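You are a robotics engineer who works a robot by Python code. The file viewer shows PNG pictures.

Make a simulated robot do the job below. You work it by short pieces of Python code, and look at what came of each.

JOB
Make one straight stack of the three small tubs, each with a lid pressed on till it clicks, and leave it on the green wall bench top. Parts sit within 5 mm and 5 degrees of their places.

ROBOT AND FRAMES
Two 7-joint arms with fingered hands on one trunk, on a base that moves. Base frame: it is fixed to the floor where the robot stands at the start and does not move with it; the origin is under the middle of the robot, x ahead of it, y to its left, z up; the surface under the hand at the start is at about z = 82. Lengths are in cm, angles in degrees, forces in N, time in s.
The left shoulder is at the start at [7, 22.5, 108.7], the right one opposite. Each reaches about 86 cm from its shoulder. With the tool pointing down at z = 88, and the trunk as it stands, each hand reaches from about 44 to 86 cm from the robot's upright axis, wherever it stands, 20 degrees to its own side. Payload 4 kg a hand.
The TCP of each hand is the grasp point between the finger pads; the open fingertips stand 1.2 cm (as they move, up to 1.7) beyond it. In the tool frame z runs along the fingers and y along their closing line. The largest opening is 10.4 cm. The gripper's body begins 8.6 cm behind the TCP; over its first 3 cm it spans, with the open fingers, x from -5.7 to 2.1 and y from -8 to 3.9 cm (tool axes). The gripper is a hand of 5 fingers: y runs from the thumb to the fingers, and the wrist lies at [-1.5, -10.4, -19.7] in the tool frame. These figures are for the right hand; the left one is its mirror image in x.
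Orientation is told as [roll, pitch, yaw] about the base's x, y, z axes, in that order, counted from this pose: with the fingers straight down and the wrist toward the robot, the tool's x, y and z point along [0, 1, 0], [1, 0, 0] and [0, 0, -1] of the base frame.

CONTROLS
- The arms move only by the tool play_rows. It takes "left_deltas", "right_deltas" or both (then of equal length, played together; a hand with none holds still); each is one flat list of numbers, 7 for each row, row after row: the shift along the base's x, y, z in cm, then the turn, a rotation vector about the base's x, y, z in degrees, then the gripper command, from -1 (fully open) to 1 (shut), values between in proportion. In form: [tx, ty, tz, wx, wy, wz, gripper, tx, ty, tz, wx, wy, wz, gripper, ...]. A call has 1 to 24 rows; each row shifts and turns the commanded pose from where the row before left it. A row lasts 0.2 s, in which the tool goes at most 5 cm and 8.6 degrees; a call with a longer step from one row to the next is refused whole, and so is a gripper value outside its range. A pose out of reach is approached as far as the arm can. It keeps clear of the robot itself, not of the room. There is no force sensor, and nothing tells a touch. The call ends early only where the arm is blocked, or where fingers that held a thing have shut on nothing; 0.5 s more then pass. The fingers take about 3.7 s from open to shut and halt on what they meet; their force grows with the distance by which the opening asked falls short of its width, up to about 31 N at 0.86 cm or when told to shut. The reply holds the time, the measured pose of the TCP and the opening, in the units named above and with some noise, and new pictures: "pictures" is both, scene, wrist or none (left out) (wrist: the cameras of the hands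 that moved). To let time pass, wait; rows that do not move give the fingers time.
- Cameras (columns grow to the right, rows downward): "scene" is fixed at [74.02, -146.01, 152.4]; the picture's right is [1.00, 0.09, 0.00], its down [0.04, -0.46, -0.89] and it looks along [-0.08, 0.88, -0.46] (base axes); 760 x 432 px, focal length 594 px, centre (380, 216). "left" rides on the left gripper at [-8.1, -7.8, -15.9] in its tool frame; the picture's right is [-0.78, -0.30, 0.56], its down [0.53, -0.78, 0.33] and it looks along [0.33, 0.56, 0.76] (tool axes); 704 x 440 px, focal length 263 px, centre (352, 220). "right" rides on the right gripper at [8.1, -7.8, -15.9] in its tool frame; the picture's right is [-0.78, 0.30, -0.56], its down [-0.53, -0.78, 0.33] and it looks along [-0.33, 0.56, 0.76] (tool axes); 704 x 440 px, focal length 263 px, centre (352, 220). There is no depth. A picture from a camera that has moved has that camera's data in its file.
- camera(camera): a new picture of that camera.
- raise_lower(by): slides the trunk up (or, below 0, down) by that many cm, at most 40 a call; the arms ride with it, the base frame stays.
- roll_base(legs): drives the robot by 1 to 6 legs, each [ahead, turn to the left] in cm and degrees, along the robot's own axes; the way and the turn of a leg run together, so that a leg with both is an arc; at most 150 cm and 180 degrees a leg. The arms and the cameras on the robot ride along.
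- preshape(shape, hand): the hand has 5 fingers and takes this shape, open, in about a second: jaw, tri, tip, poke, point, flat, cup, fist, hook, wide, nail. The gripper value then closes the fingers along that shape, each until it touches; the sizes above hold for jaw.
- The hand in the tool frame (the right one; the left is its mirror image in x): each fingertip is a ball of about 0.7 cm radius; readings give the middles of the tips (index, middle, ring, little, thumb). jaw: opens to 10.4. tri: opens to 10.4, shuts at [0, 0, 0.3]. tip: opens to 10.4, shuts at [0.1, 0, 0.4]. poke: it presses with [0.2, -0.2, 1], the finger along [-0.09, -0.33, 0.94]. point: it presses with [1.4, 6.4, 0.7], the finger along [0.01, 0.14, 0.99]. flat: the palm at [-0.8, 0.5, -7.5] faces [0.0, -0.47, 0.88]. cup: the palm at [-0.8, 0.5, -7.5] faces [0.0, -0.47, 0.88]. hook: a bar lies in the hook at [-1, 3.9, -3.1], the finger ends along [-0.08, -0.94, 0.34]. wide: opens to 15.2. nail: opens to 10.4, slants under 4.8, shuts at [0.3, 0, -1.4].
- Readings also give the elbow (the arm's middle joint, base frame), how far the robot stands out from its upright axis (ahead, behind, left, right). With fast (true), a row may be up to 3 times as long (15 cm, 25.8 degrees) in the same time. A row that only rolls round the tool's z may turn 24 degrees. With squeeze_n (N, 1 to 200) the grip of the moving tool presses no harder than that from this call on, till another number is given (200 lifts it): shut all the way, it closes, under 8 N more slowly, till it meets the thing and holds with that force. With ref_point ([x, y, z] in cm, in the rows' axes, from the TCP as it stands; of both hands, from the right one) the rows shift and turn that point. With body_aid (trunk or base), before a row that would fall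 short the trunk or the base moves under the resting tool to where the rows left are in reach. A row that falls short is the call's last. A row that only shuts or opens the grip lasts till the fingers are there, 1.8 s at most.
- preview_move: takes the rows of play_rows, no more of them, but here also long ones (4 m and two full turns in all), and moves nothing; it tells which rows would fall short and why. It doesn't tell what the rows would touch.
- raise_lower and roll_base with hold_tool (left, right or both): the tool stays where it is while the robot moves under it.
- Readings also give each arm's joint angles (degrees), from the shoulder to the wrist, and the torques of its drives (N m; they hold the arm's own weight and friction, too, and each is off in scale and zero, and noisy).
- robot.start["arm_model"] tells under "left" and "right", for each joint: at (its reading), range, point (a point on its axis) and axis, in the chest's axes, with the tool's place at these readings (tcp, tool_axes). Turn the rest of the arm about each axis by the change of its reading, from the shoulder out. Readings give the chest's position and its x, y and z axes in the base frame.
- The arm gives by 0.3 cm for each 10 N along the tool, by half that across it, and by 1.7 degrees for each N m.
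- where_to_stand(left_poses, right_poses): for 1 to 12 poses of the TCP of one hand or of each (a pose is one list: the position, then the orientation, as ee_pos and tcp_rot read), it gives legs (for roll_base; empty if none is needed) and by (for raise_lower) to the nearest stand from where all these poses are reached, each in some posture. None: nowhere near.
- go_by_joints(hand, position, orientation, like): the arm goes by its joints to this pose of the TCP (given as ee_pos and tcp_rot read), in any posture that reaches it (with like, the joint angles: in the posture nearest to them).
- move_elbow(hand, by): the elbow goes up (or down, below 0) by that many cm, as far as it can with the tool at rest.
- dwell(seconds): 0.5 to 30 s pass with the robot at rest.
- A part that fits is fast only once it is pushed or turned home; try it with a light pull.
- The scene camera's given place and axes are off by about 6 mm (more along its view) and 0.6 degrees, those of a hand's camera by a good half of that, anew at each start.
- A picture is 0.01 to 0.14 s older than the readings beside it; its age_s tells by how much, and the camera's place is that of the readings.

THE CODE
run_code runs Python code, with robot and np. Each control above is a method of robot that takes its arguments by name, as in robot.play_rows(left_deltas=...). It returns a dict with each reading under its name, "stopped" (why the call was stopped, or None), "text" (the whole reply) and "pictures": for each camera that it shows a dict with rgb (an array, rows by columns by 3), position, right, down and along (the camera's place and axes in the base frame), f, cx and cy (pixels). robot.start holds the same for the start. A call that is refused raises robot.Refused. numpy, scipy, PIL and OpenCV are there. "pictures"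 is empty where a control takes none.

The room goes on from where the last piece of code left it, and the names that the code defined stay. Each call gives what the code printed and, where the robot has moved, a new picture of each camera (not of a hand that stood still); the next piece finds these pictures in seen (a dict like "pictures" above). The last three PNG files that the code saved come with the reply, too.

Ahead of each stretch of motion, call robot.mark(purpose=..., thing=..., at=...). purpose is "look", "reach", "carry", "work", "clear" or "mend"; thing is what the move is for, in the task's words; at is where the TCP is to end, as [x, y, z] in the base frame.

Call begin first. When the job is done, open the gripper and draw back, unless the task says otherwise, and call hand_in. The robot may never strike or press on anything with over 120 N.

Request:
begin()

```text
The code runs in /workdir/runs/start0.
t: 0.0
left_ee_pos: [60.78, 5.74, 106.33]
left_tcp_rot: [0.0, 0.1, 0.0]
left_width: 10.35
left_shape: jaw
left_fingertips: [[-0.64, 5.75, 0.27], [1.1, 5.84, 0.44], [2.85, 5.99, -0.02], [4.26, 5.62, -1.94], [0.0, -5.86, 0.2]]
left_joint angles: [89.8, 18.1, -57.7, 87.4, 52.9, -103.9, 54.3]
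left_joint torques: [19.42, -0.21, 6.51, 0.73, -0.62, 0.29, -0.1]
left_elbow: [38.83, 31.12, 109.46]
right_ee_pos: [46.04, -40.14, 112.0]
right_tcp_rot: [0.1, 0.0, 0.2]
right_width: 10.37
right_shape: jaw
right_fingertips: [[0.59, 5.8, 0.31], [-1.13, 5.96, 0.4], [-2.8, 5.88, 0.01], [-4.28, 5.75, -1.95], [0.0, -5.89, 0.19]]
right_joint angles: [72.0, 63.7, -17.0, 106.7, 73.9, -115.1, 24.9]
right_joint torques: [9.46, 3.97, 6.21, 0.17, -0.36, 0.87, 0.02]
right_elbow: [21.88, -51.85, 105.88]
trunk travel left (down, up): [-58.2, 35.8]
robot x, y, heading: [0.19, -0.11, 0.0]
stands out: [68.4, 27.0, 38.9, 59.5]
chest position: [-0.02, -0.08, 108.61]
chest axes: [[1.0, 0.0, -0.0002], [0.0, 1.0, 0.0001], [0.0002, -0.0001, 1.0]]
at 0 s; pictures: scene, right, left
```

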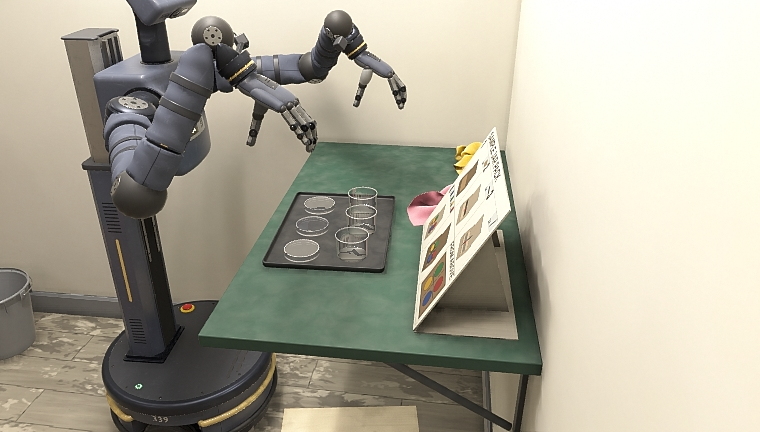

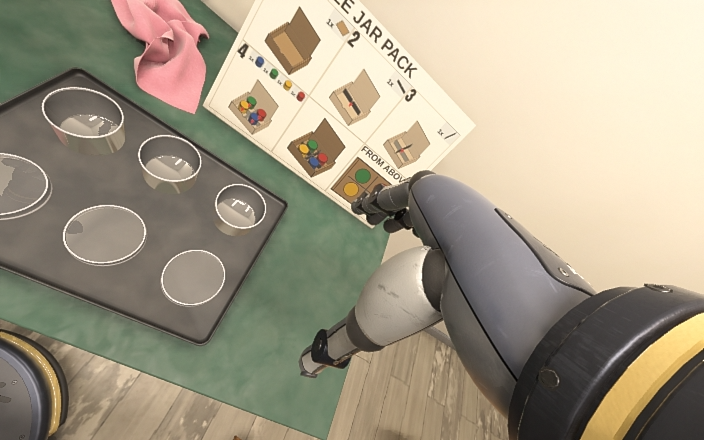

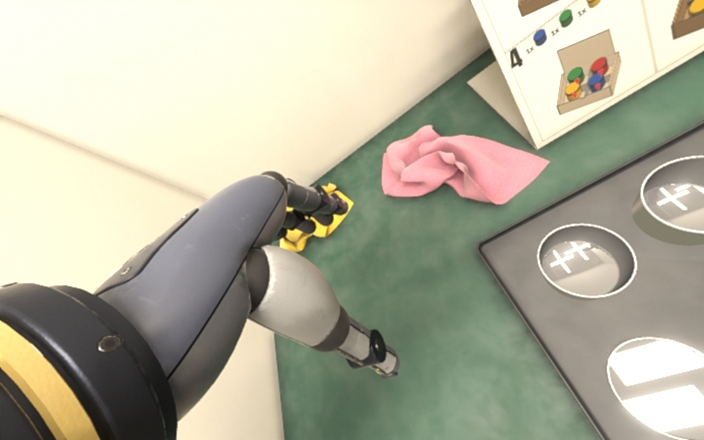

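```python
import cv2, json
from PIL import Image
S=robot.start
print(S.keys())
for k,p in S['pictures'].items():
    print(k,{a:(np.round(b,4).tolist() if a!='rgb' else b.shape) for a,b in p.items()})
print(json.dumps(S['arm_model'],default=lambda o:o.tolist()))
def crop(p,box,s,name):
    im=Image.fromarray(p['rgb']).crop(box); im=im.resize((im.width*s,im.height*s),Image.BICUBIC); im.save(name)
P0=S['pictures']
crop(P0['scene'],(250,170,410,285),7,'a.png')
crop(P0['right'],(0,60,300,350),4,'b.png')
crop(P0['left'],(470,130,704,440),4,'c.png')
```

```text
dict_keys(['stopped', 'text', 't', 'left_ee_pos', 'left_tcp_rot', 'left_width', 'left_shape', 'left_fingertips', 'left_joint angles', 'left_joint torques', 'left_elbow', 'right_ee_pos', 'right_tcp_rot', 'right_width', 'right_shape', 'right_fingertips', 'right_joint angles', 'right_joint torques', 'right_elbow', 'trunk travel left (down, up)', 'robot x, y, heading', 'stands out', 'chest position', 'chest axes', 'pictures', 'arm_model'])
scene {'position': [74.02, -146.01, 152.4], 'right': [0.996, 0.0894, 0.0], 'down': [0.0411, -0.4581, -0.888], 'along': [-0.0793, 0.8844, -0.4599], 'f': 593.5, 'cx': 380.0, 'cy': 216.0, 'age_s': 0.025, 'rgb': (432, 760, 3)}
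right {'position': [38.17, -31.92, 127.83], 'right': [0.2982, -0.7754, 0.5567], 'down': [-0.7766, -0.5361, -0.3309], 'along': [0.5549, -0.3337, -0.7621], 'f': 262.8, 'cx': 352.0, 'cy': 220.0, 'age_s': 0.026, 'rgb': (440, 704, 3)}
left {'position': [53.07, -2.05, 122.29], 'right': [-0.2963, -0.7764, -0.5562], 'down': [-0.7778, 0.5341, -0.3313], 'along': [0.5543, 0.3345, -0.7622], 'f': 262.8, 'cx': 352.0, 'cy': 220.0, 'age_s': 0.031, 'rgb': (440, 704, 3)}
{"left": {"at": [89.78, 18.12, -57.67, 87.35, 52.87, -103.92, 54.29], "range": [[-66.0, 170.0], [-23.0, 147.0], [-147.0, 147.0], [2.0, 144.0], [-164.0, 164.0], [-115.0, 115.0], [-172.0, 172.0]], "point": [[6.98, 15.51, 0.01], [6.98, 22.51, 0.0], [16.39, 25.59, -0.03], [38.87, 31.17, 0.96], [43.81, 24.05, 6.19], [50.31, 7.45, 17.43], [53.61, 7.44, 13.04]], "axis": [[0.0, -1.0, 0.0001], [0.0036, 0.0001, 1.0], [-0.9504, -0.311, 0.0035], [0.1633, -0.5083, -0.8456], [-0.3084, 0.7878, -0.5332], [-0.6486, -0.5841, -0.488], [-0.6013, 0.0001, 0.799]], "slides": [false, false, false, false, false, false, false], "tcp": [60.74, 5.94, -2.3], "tool_axes": [[-0.0004, 1.0, -0.0005], [1.0, 0.0004, -0.0007], [-0.0007, -0.0005, -1.0]]}, "right": {"at": [71.98, 63.65, -16.97, 106.7, 73.87, -115.13, 24.89], "range": [[-66.0, 170.0], [-23.0, 147.0], [-147.0, 147.0], [2.0, 144.0], [-164.0, 164.0], [-115.0, 115.0], [-172.0, 172.0]], "point": [[6.98, -15.49, 0.01], [6.98, -22.49, 0.01], [11.16, -31.36, -1.35], [22.0, -51.8, -2.86], [27.09, -49.66, 5.62], [35.52, -41.61, 23.19], [38.83, -41.61, 18.79]], "axis": [[0.0, -1.0, 0.0001], [-0.3091, -0.0001, -0.951], [0.422, -0.8961, -0.1371], [-0.7249, -0.4244, 0.5426], [0.4002, 0.3816, 0.8332], [0.3372, -0.9067, 0.2533], [0.6016, 0.0005, -0.7988]], "slides": [false, false, false, false, false, false,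 false], "tcp": [45.96, -40.1, 3.46], "tool_axes": [[-0.0011, 1.0, -0.0002], [1.0, 0.0011, -0.0003], [-0.0003, -0.0002, -1.0]]}}
at 0 s; pictures: a.png, b.png, c.png
```

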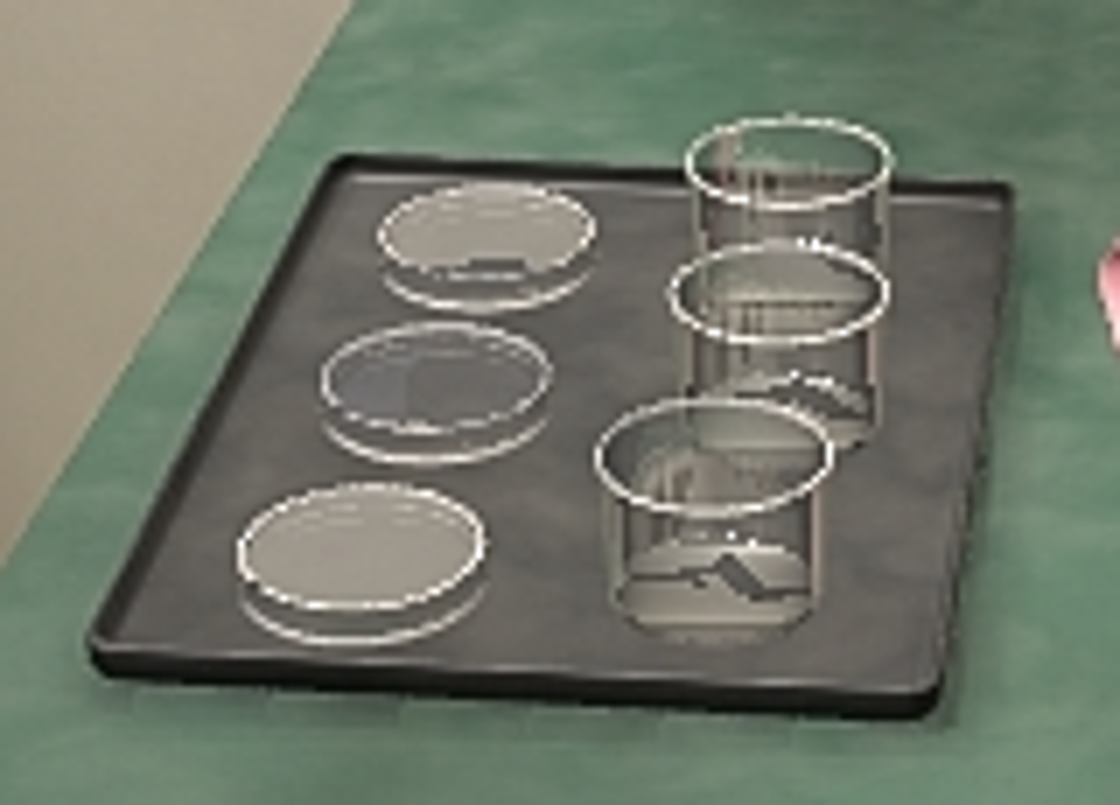

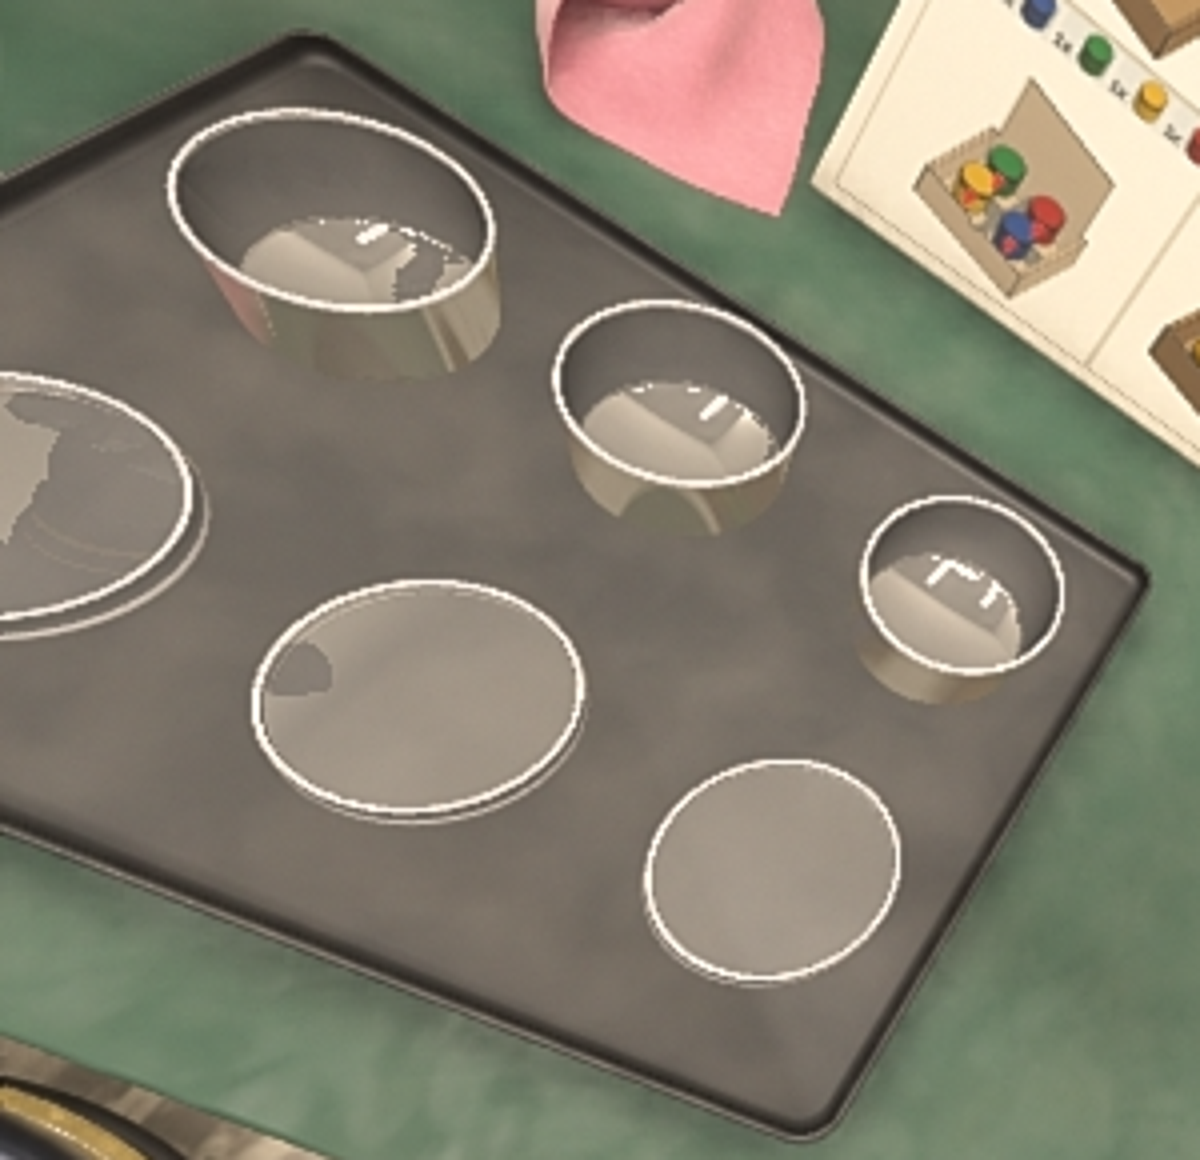

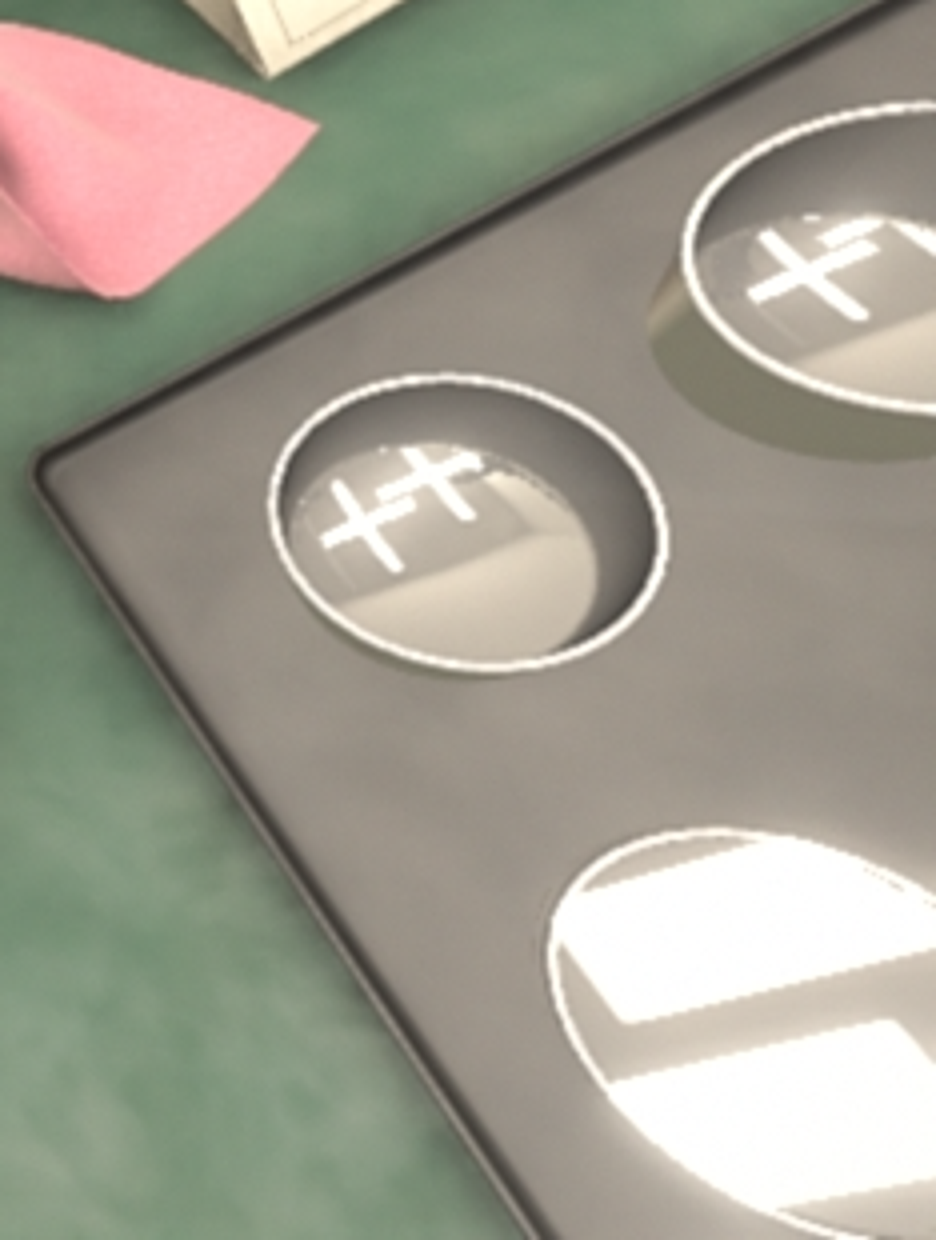

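```python
from scipy.optimize import least_squares
from scipy.spatial.transform import Rotation as Rot
from scipy.ndimage import map_coordinates, gaussian_filter
def cam(p,d=None):
    C=np.array(p['position'],float); R=np.array([p['right'],p['down'],p['along']],float)
    if d is not None:
        C=C+R.T@d[:3]; R=Rot.from_rotvec(np.radians(d[3:6])).as_matrix()@R
    return C,R
def proj(p,X,d=None):
    C,R=cam(p,d); Y=(np.atleast_2d(X)-C)@R.T
    return np.c_[p['cx']+p['f']*Y[:,0]/Y[:,2],p['cy']+p['f']*Y[:,1]/Y[:,2]]
def ray(p,uv,d=None):
    C,R=cam(p,d); uv=np.atleast_2d(uv).astype(float)
    v=np.c_[(uv[:,0]-p['cx'])/p['f'],(uv[:,1]-p['cy'])/p['f'],np.ones(len(uv))]@R
    return C,v/np.linalg.norm(v,axis=1)[:,None]
def onz(p,uv,z,d=None):
    C,v=ray(p,uv,d); return C+v*((z-C[2])/v[:,2])[:,None]
def tri(obs):
    A=np.zeros((3,3));b=np.zeros(3)
    for o in obs:
        C,v=ray(*o);v=v[0];M=np.eye(3)-np.outer(v,v);A+=M;b+=M@C
    X=np.linalg.solve(A,b)
    return X,[np.round(proj(o[0],X,*o[2:])[0]-o[1],1).tolist() for o in obs]
sc,ri,le=P0['scene'],P0['right'],P0['left']
s=lambda x,y:(250+x/7,170+y/7); r=lambda x,y:(x/4,60+y/4); l=lambda x,y:(470+x/4,130+y/4)
print('T0',tri([(sc,s(790,162)),(ri,r(335,208)),(le,l(468,522))]))
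print('T1',tri([(sc,s(780,293)),(ri,r(680,392))]))
print('T2',tri([(sc,s(715,457)),(ri,r(962,585))]))
print('L1',tri([(sc,s(437,377)),(ri,r(420,695))]))
print('L2',tri([(sc,s(362,547)),(ri,r(775,868))]))
print('corner far left',tri([(sc,s(1013,185)),(ri,r(305,32)),(le,l(35,468))]))
print('corner far right',tri([(sc,s(940,695)),(ri,r(1148,570))]))
print('corner near right',tri([(sc,s(88,645)),(ri,r(815,1135))]))
```

```text
T0 (array([57.39041375, -9.27468136, 87.74385372]), [[0.2, -0.2], [1.7, 0.2], [0.2, 1.7]])
T1 (array([ 58.19041496, -19.49950999,  87.53389398]), [[0.1, -0.0], [-0.0, 0.1]])
T2 (array([ 57.45974421, -30.96738225,  87.43459196]), [[0.1, -0.1], [-0.0, 0.2]])
L1 (array([ 46.05975971, -19.49963561,  83.68740904]), [[0.2, -0.1], [-0.1, 0.4]])
L2 (array([ 45.90058156, -31.30769674,  83.70157797]), [[0.4, -0.1], [-0.2, 0.6]])
corner far left (array([65.03026668, -1.45419092, 83.32592611]), [[-0.0, 0.1], [1.2, -0.7], [0.3, 1.2]])
corner far right (array([ 65.28901931, -37.37258565,  82.99532735]), [[0.4, -0.2], [-0.1, 0.5]])
corner near right (array([ 38.63753546, -37.38588545,  83.3199192 ]), [[1.4, -0.1], [-0.7, 2.5]])
at 0 s; pictures: none, as the robot has not moved
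```

```python
def circ(c,r,n=90,nrm=None):
    t=np.linspace(0,2*np.pi,n,endpoint=False)
    P=np.c_[r*np.cos(t),r*np.sin(t),0*t]
    if nrm is not None: P=Rot.from_rotvec(np.radians([nrm[0],nrm[1],0])).apply(P)
    return P+np.array(c)
# convention: continuous coords, pixel i covers [i,i+1)
def ridge(p,uv,w=3.0,thr=18):
    g=p['rgb'].astype(float).min(2)
    T=np.roll(uv,-1,0)-np.roll(uv,1,0);T/=np.linalg.norm(T,axis=1)[:,None];N=np.c_[T[:,1],-T[:,0]]
    out=[]
    ss=np.arange(-w-2,w+2.01,0.2)
    for q,n,t in zip(uv,N,T):
        if not(3<q[0]<g.shape[1]-3 and 3<q[1]<g.shape[0]-3): continue
        pr=0
        for k in(-0.8,0,0.8):
            Q=q+k*t+ss[:,None]*n-0.5
            pr=pr+map_coordinates(g,[Q[:,1],Q[:,0]],order=1,mode='nearest')/3
        pr=gaussian_filter(pr,2.0)
        sco=pr[10:-10]-np.maximum(pr[:-20],pr[20:])
        i=np.argmax(sco)
        if sco[i]<thr or i==0 or i==len(sco)-1: continue
        j=i+10; j=j-4+np.argmax(pr[j-4:j+5])
        out.append(q+ss[j]*n)
    return np.array(out).reshape(-1,2)
def cres(p,pts,c,r,d=None,nrm=None):
    uv=proj(p,circ(c,r,360,nrm),d)
    D=pts[:,None,:]-uv[None];i=np.argmin((D**2).sum(2),1)
    T=np.roll(uv,-1,0)-np.roll(uv,1,0);T/=np.linalg.norm(T,axis=1)[:,None];N=np.c_[T[:,1],-T[:,0]]
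    return (D[np.arange(len(pts)),i]*N[i]).sum(1)
def track(p,c,r,d=None,ws=(4,2,1.5),thr=15):
    x=np.array([c[0],c[1],r])
    for w in ws:
        pts=ridge(p,proj(p,circ([x[0],x[1],c[2]],x[2]),d),w,thr)
        if len(pts)<12: return None,None
        x=least_squares(lambda x:cres(p,pts,[x[0],x[1],c[2]],x[2],d),x,loss='cauchy',f_scale=0.4).x
    e=cres(p,pts,[x[0],x[1],c[2]],x[2],d)
    return x,pts[abs(e)<0.8]
G={'T0':[57.4,-9.3,87.6,3.7],'T1':[58.2,-19.5,87.55,3.7],'T2':[57.46,-31,87.45,3.7],'L0':[46.4,-9,83.7,3.9],'L1':[46.06,-19.5,83.7,3.9],'L2':[45.9,-31.3,83.7,3.9]}
G['L0'][:2]=onz(sc,s(487,232),83.7)[0][:2]
print(G['L0'])
OB=[]
for k,g in G.items():
    for n,p in P0.items():
        x,pts=track(p,g[:3],g[3],ws=(2,1.5,1.5) if n=='scene' else (5,2,1.5))
        if x is not None:
            print(k,n,np.round(x,2),len(pts)); OB.append((k,n,p,pts))
def show(p,box,s,name,pts=[],curves=[]):
    im=Image.fromarray(p['rgb']).crop(box); im=np.array(im.resize((im.width*s,im.height*s),Image.BICUBIC))
    for P in pts:
        for q in P: cv2.circle(im,(int((q[0]-box[0])*s),int((q[1]-box[1])*s)),2,(255,0,0),-1)
    for P in curves:
        for q in P: cv2.circle(im,(int((q[0]-box[0])*s),int((q[1]-box[1])*s)),1,(0,90,255),-1)
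    Image.fromarray(im).save(name)
show(sc,(250,170,410,285),7,'a.png',[o[3] for o in OB if o[1]=='scene'])
show(ri,(0,60,300,350),3,'b.png',[o[3] for o in OB if o[1]=='right'])
show(le,(470,130,704,440),3,'c.png',[o[3] for o in OB if o[1]=='left'])
```

```text
[np.float64(45.70823683641082), np.float64(-8.00269925833868), 83.7, 3.9]
T0 scene [57.27 -9.08  3.66] 90
T0 right [57.45 -9.19  3.63] 90
T0 left [57.83 -9.22  3.7 ] 90
T1 scene [ 58.15 -19.5    3.66] 90
T1 right [ 58.35 -19.63   3.64] 90
T1 left [ 58.75 -19.89   3.7 ] 44
T2 scene [ 57.39 -30.85   3.69] 90
T2 right [ 57.7  -31.1    3.67] 90
L0 scene [45.69 -8.03  3.78] 54
L0 right [46.03 -8.21  3.82] 42
L0 left [46.12 -8.27  3.92] 27
L1 scene [ 45.97 -19.53   3.83] 88
L1 right [ 46.28 -19.61   3.84] 90
L2 scene [ 45.79 -31.31   3.82] 80
L2 right [ 46.12 -31.4    3.85] 90
at 0 s; pictures: a.png, b.png, c.png
```

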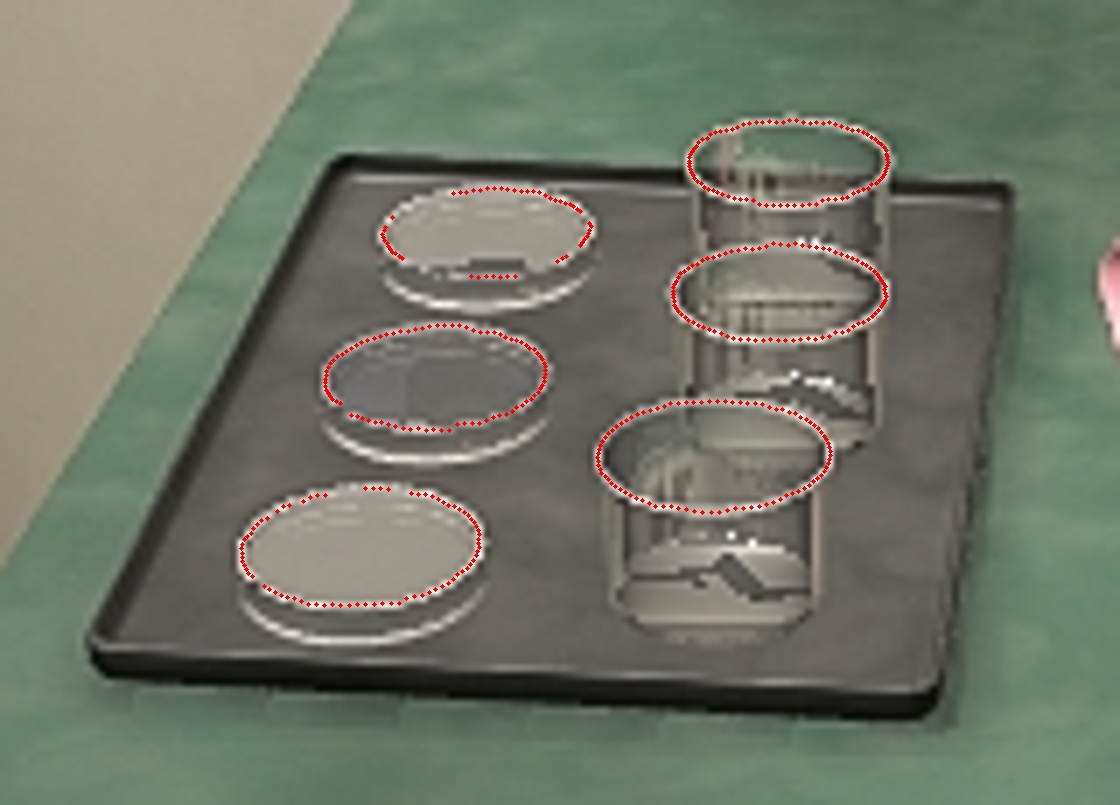

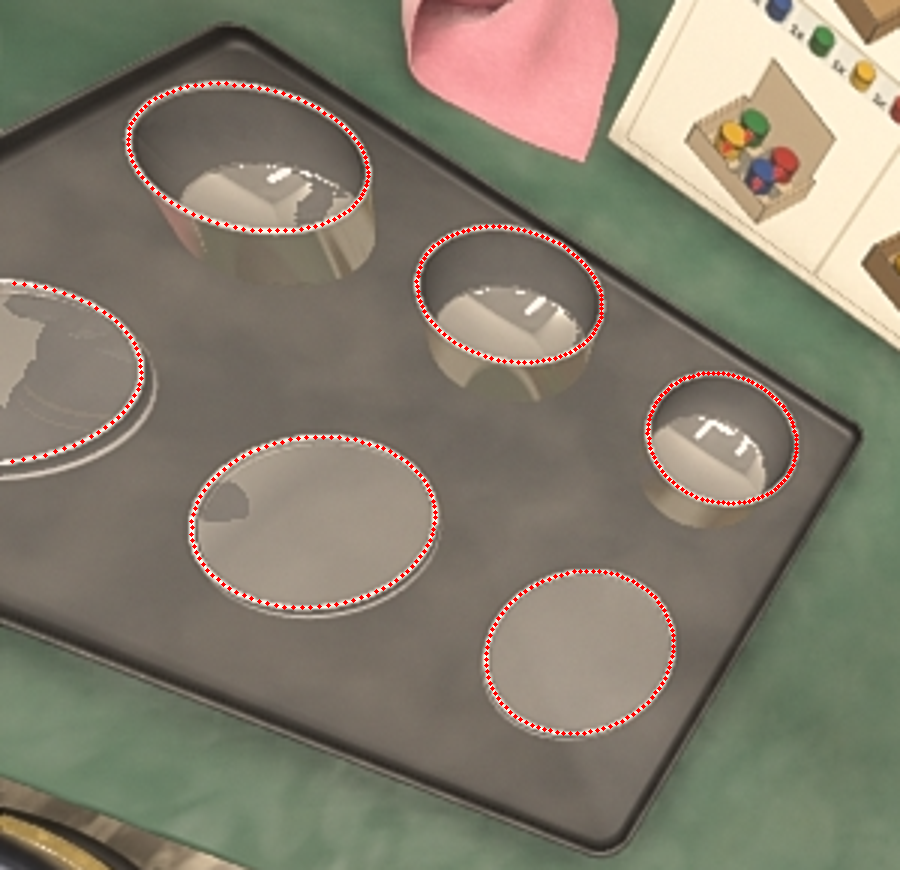

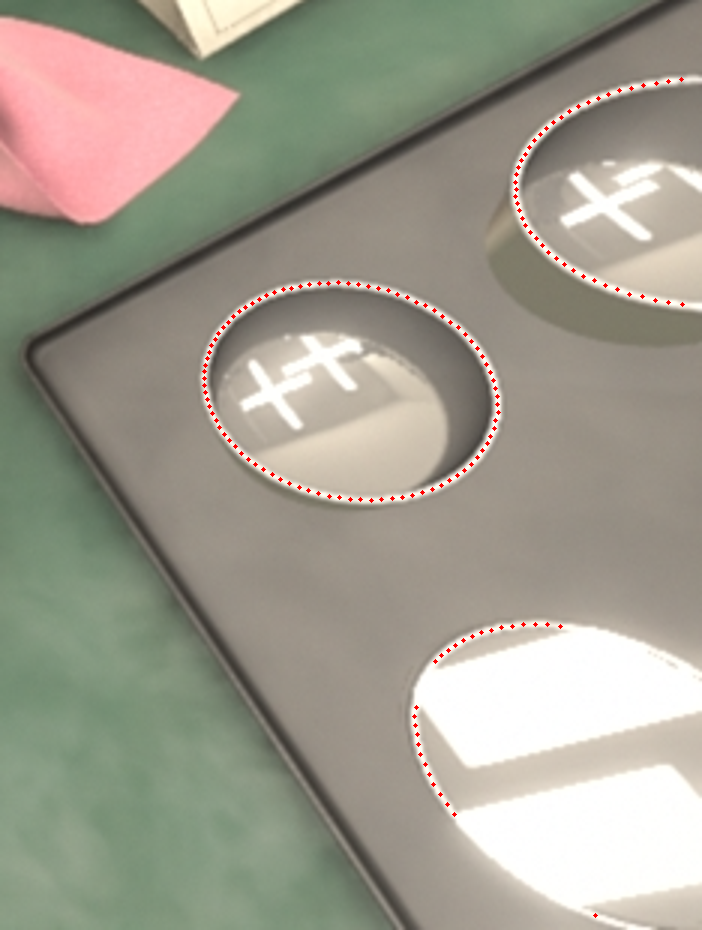

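```python
names=list(G)
SIG={'scene':np.array([.5,.5,.9,.5,.5,.5]),'right':np.array([.25,.25,.4,.3,.3,.3]),'left':np.array([.25,.25,.4,.3,.3,.3])}
def unpack(x):
    D={n:x[6*i:6*i+6] for i,n in enumerate(SIG)}
    zT,zL,rT,rL=x[18:22]
    O={k:(np.r_[x[22+2*i:24+2*i],zT if k[0]=='T' else zL],rT if k[0]=='T' else rL) for i,k in enumerate(names)}
    return D,O
def res(x):
    D,O=unpack(x)
    e=[D[n]/SIG[n] for n in SIG]
    for k,n,p,pts in OB:
        if k=='L0' and n!='right': continue
        e.append(cres(p,pts,*O[k],D[n])/0.8)
    return np.concatenate(e)
x0=np.r_[np.zeros(18),87.5,83.7,3.67,3.84,np.array([G[k][:2] for k in names]).ravel()]
so=least_squares(res,x0,diff_step=None,x_scale=1.0); XB=so.x
D,O=unpack(XB)
print(np.round(np.sqrt(np.diag(np.linalg.inv(so.jac.T@so.jac)))[18:],2))
for n in D: print(n,np.round(D[n],2))
for k in O: print(k,np.round(O[k][0],2),round(O[k][1],2))
print(np.std(so.fun[18:])*.8)
# lower ring of the lids, bottoms of tubs
cv=[]
for k in names:
    c,r_=O[k]
    if k[0]=='L': cv.append(circ(c-[0,0,1.25],r_))
    else: cv.append(circ([c[0],c[1],O['L0'][0][2]-1.3],3.3))
show(sc,(250,170,410,285),7,'a.png',[],[proj(sc,c,D['scene']) for c in cv])
show(ri,(0,60,300,350),4,'b.png',[],[proj(ri,c,D['right']) for c in cv])
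for uv in[(200,336),(541,365),(315,143),(504,150),(414,331),(517,339)]: print(uv,np.round(onz(sc,uv,82,D['scene']),1))
print(tri([(sc,(200,335.5),D['scene']),(ri,(327,437),D['right'])]))
print(tri([(le,l(268,78),D['left']),(ri,r(812,185),D['right'])]))
print(tri([(le,l(320,127),D['left']),(ri,r(780,215),D['right'])]))
```

```text
[0.32 0.35 0.02 0.02 0.25 0.22 0.24 0.2  0.24 0.2  0.24 0.23 0.23 0.2
 0.23 0.2 ]
scene [ 0.11  0.14  0.47 -0.15 -0.13 -0.  ]
right [ 0.2  -0.04 -0.14 -0.23  0.1  -0.24]
left [ 0.02  0.16  0.19 -0.04 -0.01 -0.14]
T0 [57.72 -8.97 87.81] 3.66
T1 [ 58.58 -19.49  87.81] 3.66
T2 [ 57.84 -31.    87.81] 3.66
L0 [46.22 -8.02 83.98] 3.85
L1 [ 46.47 -19.48  83.98] 3.85
L2 [ 46.29 -31.27  83.98] 3.85
0.13519700355088157
(200, 336) [[ 33.3 -61.4  82. ]]
(541, 365) [[ 95.  -63.8  82. ]]
(315, 143) [[35.6 41.8 82. ]]
(504, 150) [[98.8 40.9 82. ]]
(414, 331) [[ 72.7 -56.4  82. ]]
(517, 339) [[ 91.7 -57.1  82. ]]
(array([ 33.43596123, -61.3789197 ,  82.11384154]), [[0.5, 0.1], [-0.0, 0.7]])
(array([ 73.73637522, -15.19337046,  82.37068558]), [[-0.2, -0.4], [-0.3, 0.3]])
(array([ 71.22009478, -15.21781468,  82.30705716]), [[-0.3, -1.0], [-0.7, 0.5]])
at 0 s; pictures: a.png, b.png
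```

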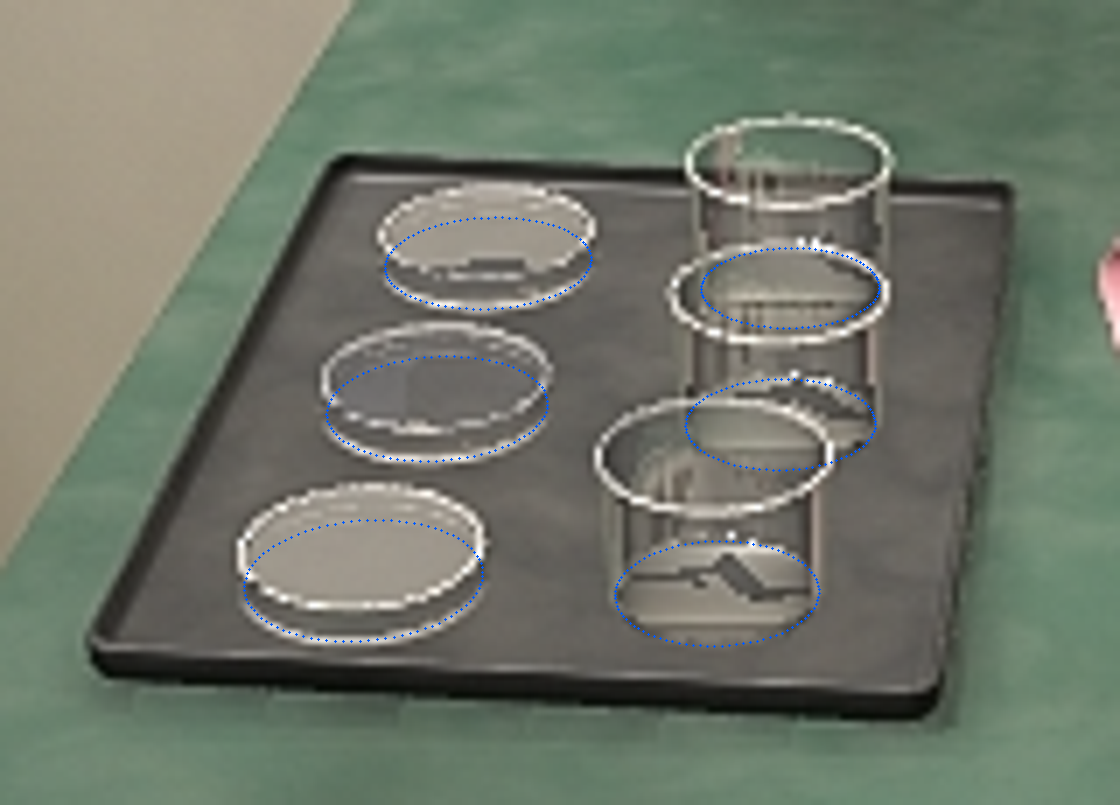

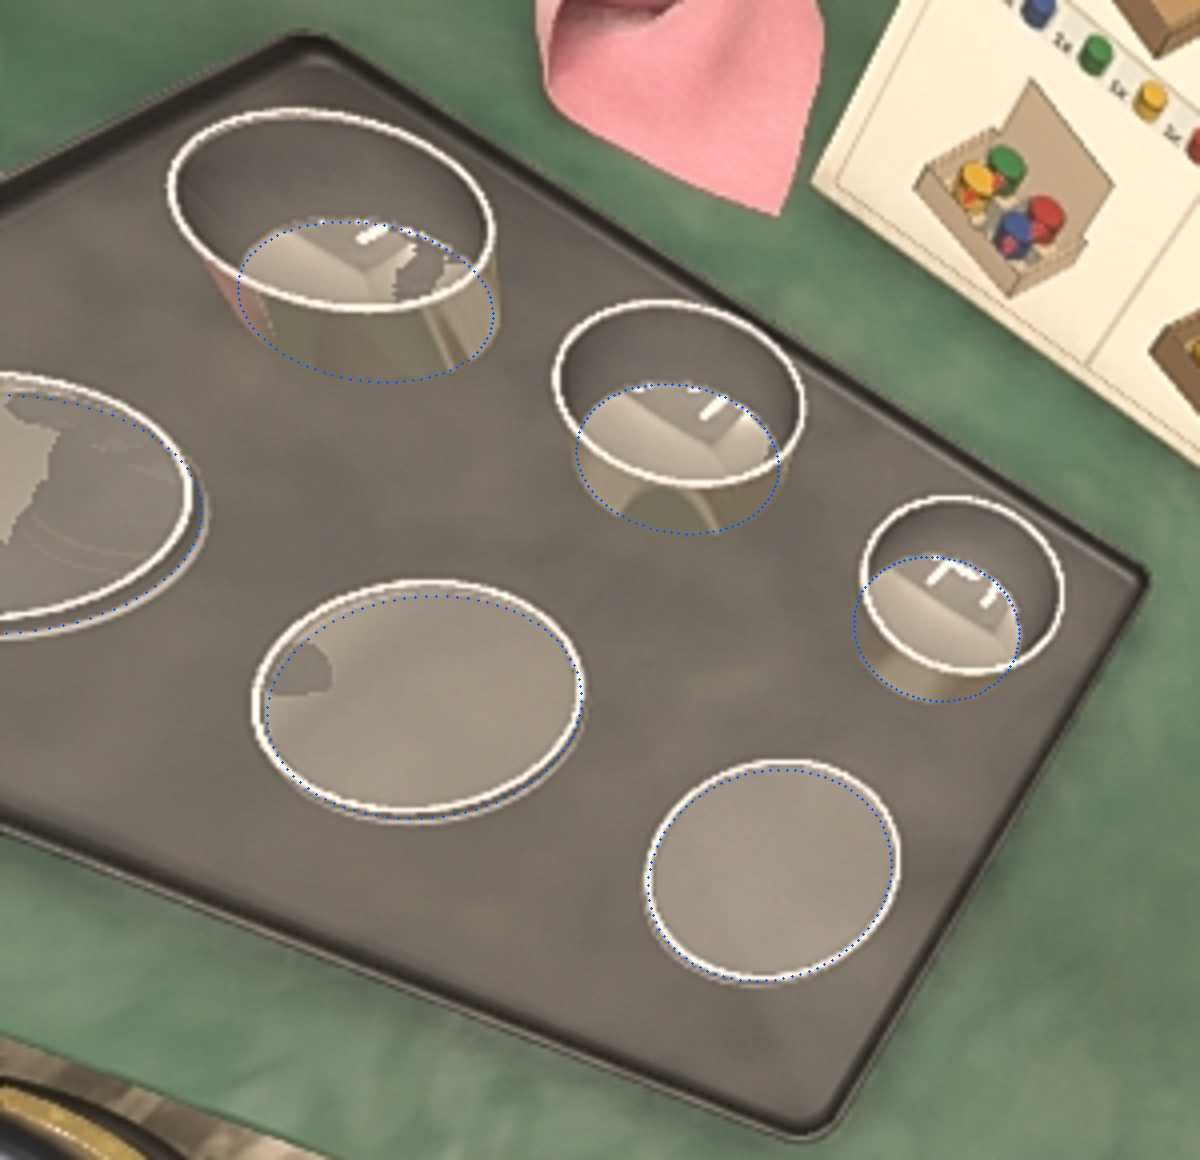

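```python
R0=np.array([[0,1,0],[1,0,0],[0,0,-1.]]).T
def Rtool(rpy): return Rot.from_euler('xyz',rpy,degrees=True).as_matrix()@R0
p0=np.array(S['right_ee_pos'])
for yaw in(0,20,35,-20):
    W=[[46.3,-31.3,92],[46.3,-31.3,84],[46.3,-31.3,91],[57.8,-31,91],[57.8,-31,87],[57.8,-31,92],[52,-47,92],[52,-47,87.5],[52,-47,94],[46.5,-19.5,92],[46.5,-19.5,84],[46.5,-19.5,91],[58.6,-19.5,91],[58.6,-19.5,87],[52,-47,101],[46.2,-8,92],[46.2,-8,84],[46.2,-8,91],[57.7,-9,91],[57.7,-9,87],[52,-47,108]]
    rows=[];q=p0
    for i,w in enumerate(W):
        rows+=list(np.array(w)-q)+[0,0,yaw if i==0 else 0,-1];q=np.array(w)
    o=robot.preview_move(right_deltas=[float(v) for v in rows]);print(yaw,o['text'])
```

```text
0 every row is in reach
right fingertips at the last pose, as now bent (base frame): [[57.7, -46.4, 107.8], [57.8, -48.1, 107.7], [57.8, -49.8, 108.1], [57.6, -51.3, 110.0], [46.0, -47.0, 107.9]]
20 every row is in reach
right fingertips at the last pose, as now bent (base frame): [[57.2, -44.4, 107.8], [57.9, -46.0, 107.7], [58.4, -47.6, 108.1], [58.8, -49.1, 110.0], [46.4, -49.0, 107.9]]
35 every row is in reach
right fingertips at the last pose, as now bent (base frame): [[56.3, -43.2, 107.8], [57.4, -44.5, 107.7], [58.4, -45.9, 108.1], [59.1, -47.2, 110.0], [47.1, -50.4, 107.9]]
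-20 every row is in reach
right fingertips at the last pose, as now bent (base frame): [[57.6, -48.4, 107.8], [57.1, -50.0, 107.7], [56.5, -51.6, 108.1], [55.8, -53.0, 110.0], [46.4, -45.0, 107.9]]
at 0 s; pictures: scene
```

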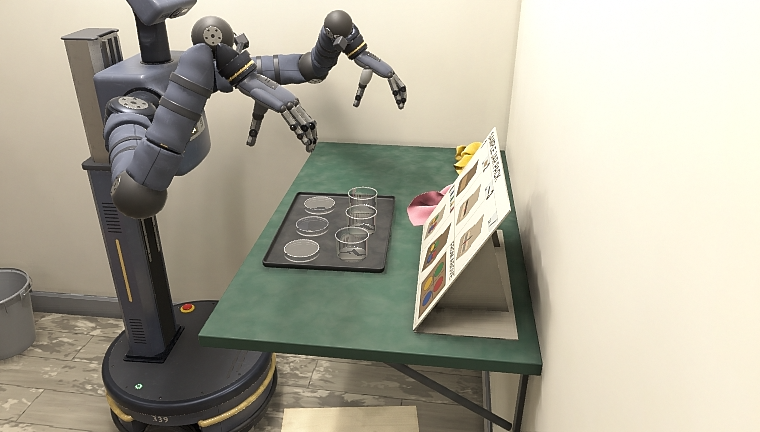

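```python
def gw(w): return float(np.clip(1-2*w/10.4,-1,1))
CMD=np.array(S['right_ee_pos'],float); GR=-1.0; LOG=[]
def brief(o):
    print('t',o['t'],'stop',o['stopped'],'cmd',np.round(CMD,2),'pos',o['right_ee_pos'],'rot',o['right_tcp_rot'],'w',o['right_width'])
    print('  tips',o['right_fingertips']); print('  q',o['right_joint angles'],'tau',o['right_joint torques'],'chest',o.get('chest position'))
def play(P,g=None,rot=None,**kw):
    """P: absolute positions per row"""
    global CMD,GR
    P=np.atleast_2d(np.array(P,float));n=len(P)
    gs=np.full(n,GR) if g is None else (np.full(n,g) if np.isscalar(g) else np.array(g))
    rs=np.zeros((n,3)) if rot is None else np.tile(np.array(rot)/n,(n,1))
    d=np.diff(np.vstack([CMD,P]),axis=0)
    kw.setdefault('pictures','both')
    o=robot.play_rows(right_deltas=[float(v) for v in np.c_[d,rs,gs].ravel()],**kw)
    CMD=P[-1].copy();GR=float(gs[-1]);LOG.append(o);brief(o);return o
def path(W,n,smooth=1.5):
    """n rows along the polyline from CMD through W, corners rounded, eased at both ends"""
    W=np.vstack([CMD,np.array(W,float)]);L=np.r_[0,np.cumsum(np.linalg.norm(np.diff(W,axis=0),axis=1))]
    u=np.linspace(0,L[-1],400);Q=np.c_[[np.interp(u,L,W[:,i]) for i in range(3)]].T
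    if len(W)>2 and smooth:
        E=np.vstack([2*Q[0]-Q[:0:-1],Q,2*Q[-1]-Q[-2::-1]])
        Q=gaussian_filter(E,(smooth/(u[1]-u[0]),0))[399:799]
    t=np.arange(1,n+1)/n;e=0.7*(3*t**2-2*t**3)+0.3*t
    return np.c_[[np.interp(e*399,np.arange(400),Q[:,i]) for i in range(3)]].T
robot.mark(purpose='reach',thing='first lid',at=[46.3,-31.05,84.0])
o=robot.preshape(shape='tri',hand='right');brief(o)
o1=play(path([[46.3,-31.05,94],[46.3,-31.05,89]],9),g=gw(9.3))
```

```text
t 0.9 stop None cmd [ 46.04 -40.14 112.  ] pos [46.04, -40.14, 112.0] rot [0.1, 0.0, 0.1] w 10.2
  tips [[0.96, 5.73, 0.3], [-0.88, 5.93, 0.38], [-2.46, -0.83, -4.95], [-3.71, -0.8, -5.59], [0.0, -5.89, 0.19]]
  q [72.0, 63.7, -17.0, 106.7, 73.9, -115.1, 24.9] tau [9.67, 3.9, 6.08, 0.18, -0.35, 0.84, 0.0] chest [-0.02, -0.08, 108.61]
t 3.2 stop None cmd [ 46.3  -31.05  89.  ] pos [46.3, -31.04, 88.94] rot [0.1, 0.1, 0.2] w 9.11
  tips [[0.86, 5.24, 0.44], [-0.93, 5.27, 0.42], [-2.53, -0.73, -5.5], [-3.64, -0.82, -6.17], [-0.1, -5.51, 0.37]]
  q [36.1, 73.8, -30.0, 130.5, 57.2, -78.9, 48.0] tau [7.45, 9.34, 8.99, 1.14, -0.68, 0.7, 0.05] chest [-0.01, -0.07, 108.6]
at 3 s; pictures: scene, right
```

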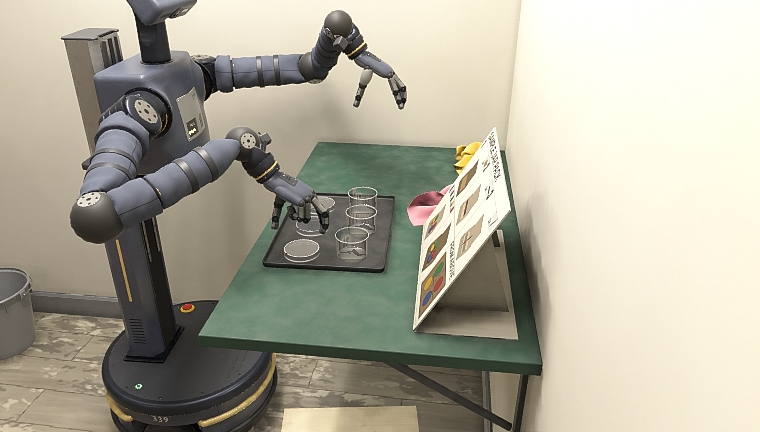

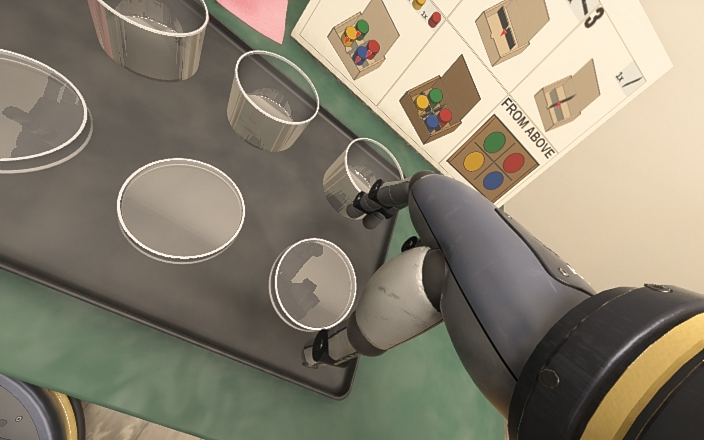

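```python
def addobs(p,n,keys,ws=(4,2,1.5)):
    out=[]
    for k in keys:
        x,pts=track(p,O[k][0],O[k][1],D[n],ws=ws)
        if x is not None: print(k,n,np.round(x,2),len(pts)); out.append((k,n,p,pts))
    return out
p=seen['right']
new=addobs(p,'right',names)
OB+=new
def solve():
    global XB,D,O
    so=least_squares(res,XB); XB=so.x; D,O=unpack(XB)
    print(np.round(np.sqrt(np.diag(np.linalg.inv(so.jac.T@so.jac)))[18:],2))
    for n in D: print(n,np.round(D[n],2))
    for k in O: print(k,np.round(O[k][0],2),round(O[k][1],2))
    print(np.std(so.fun[18:])*.8)
solve()
def tips(o,h='right'): return np.array(o[h+'_fingertips'])@Rtool(o[h+'_tcp_rot']).T+np.array(o[h+'_ee_pos'])
def ball(p,X,r,d):
    C,R=cam(p,d);v=X-C;v/=np.linalg.norm(v);a=np.cross(v,[0,0,1.]);a/=np.linalg.norm(a);b=np.cross(v,a)
    t=np.linspace(0,2*np.pi,40)[:,None];return proj(p,X+r*(np.cos(t)*a+np.sin(t)*b),d)
T=tips(o1)
show(p,(240,120,440,390),5,'a.png',[o[3] for o in new],[ball(p,T[i],.7,D['right']) for i in(0,1,4)])
show(seen['scene'],(255,180,385,280),9,'b.png',[],[ball(sc,T[i],.7,D['scene']) for i in(0,1,4)])
show(p,(0,0,420,350),3,'c.png',[o[3] for o in new])
```

```text
T0 right [57.8  -8.69  3.73] 37
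T1 right [ 58.67 -19.37   3.71] 90
T2 right [ 57.92 -31.     3.72] 58
L0 right [46.15 -7.81  3.88] 42
L1 right [ 46.41 -19.35   3.88] 90
L2 right [ 46.24 -31.22   3.88] 90
[0.22 0.23 0.01 0.01 0.21 0.19 0.21 0.19 0.21 0.19 0.21 0.19 0.21 0.19
 0.21 0.19]
scene [-0.06  0.06  0.95 -0.16 -0.16  0.1 ]
right [ 0.32 -0.04  0.09 -0.28  0.51 -0.24]
left [-0.04  0.24  0.19 -0.07 -0.07 -0.18]
T0 [57.64 -8.91 87.88] 3.65
T1 [ 58.49 -19.42  87.88] 3.65
T2 [ 57.74 -30.88  87.88] 3.65
L0 [46.16 -7.94 84.03] 3.84
L1 [ 46.43 -19.4   84.03] 3.84
L2 [ 46.27 -31.15  84.03] 3.84
0.1513771179861799
at 3 s; pictures: a.png, b.png, c.png
```

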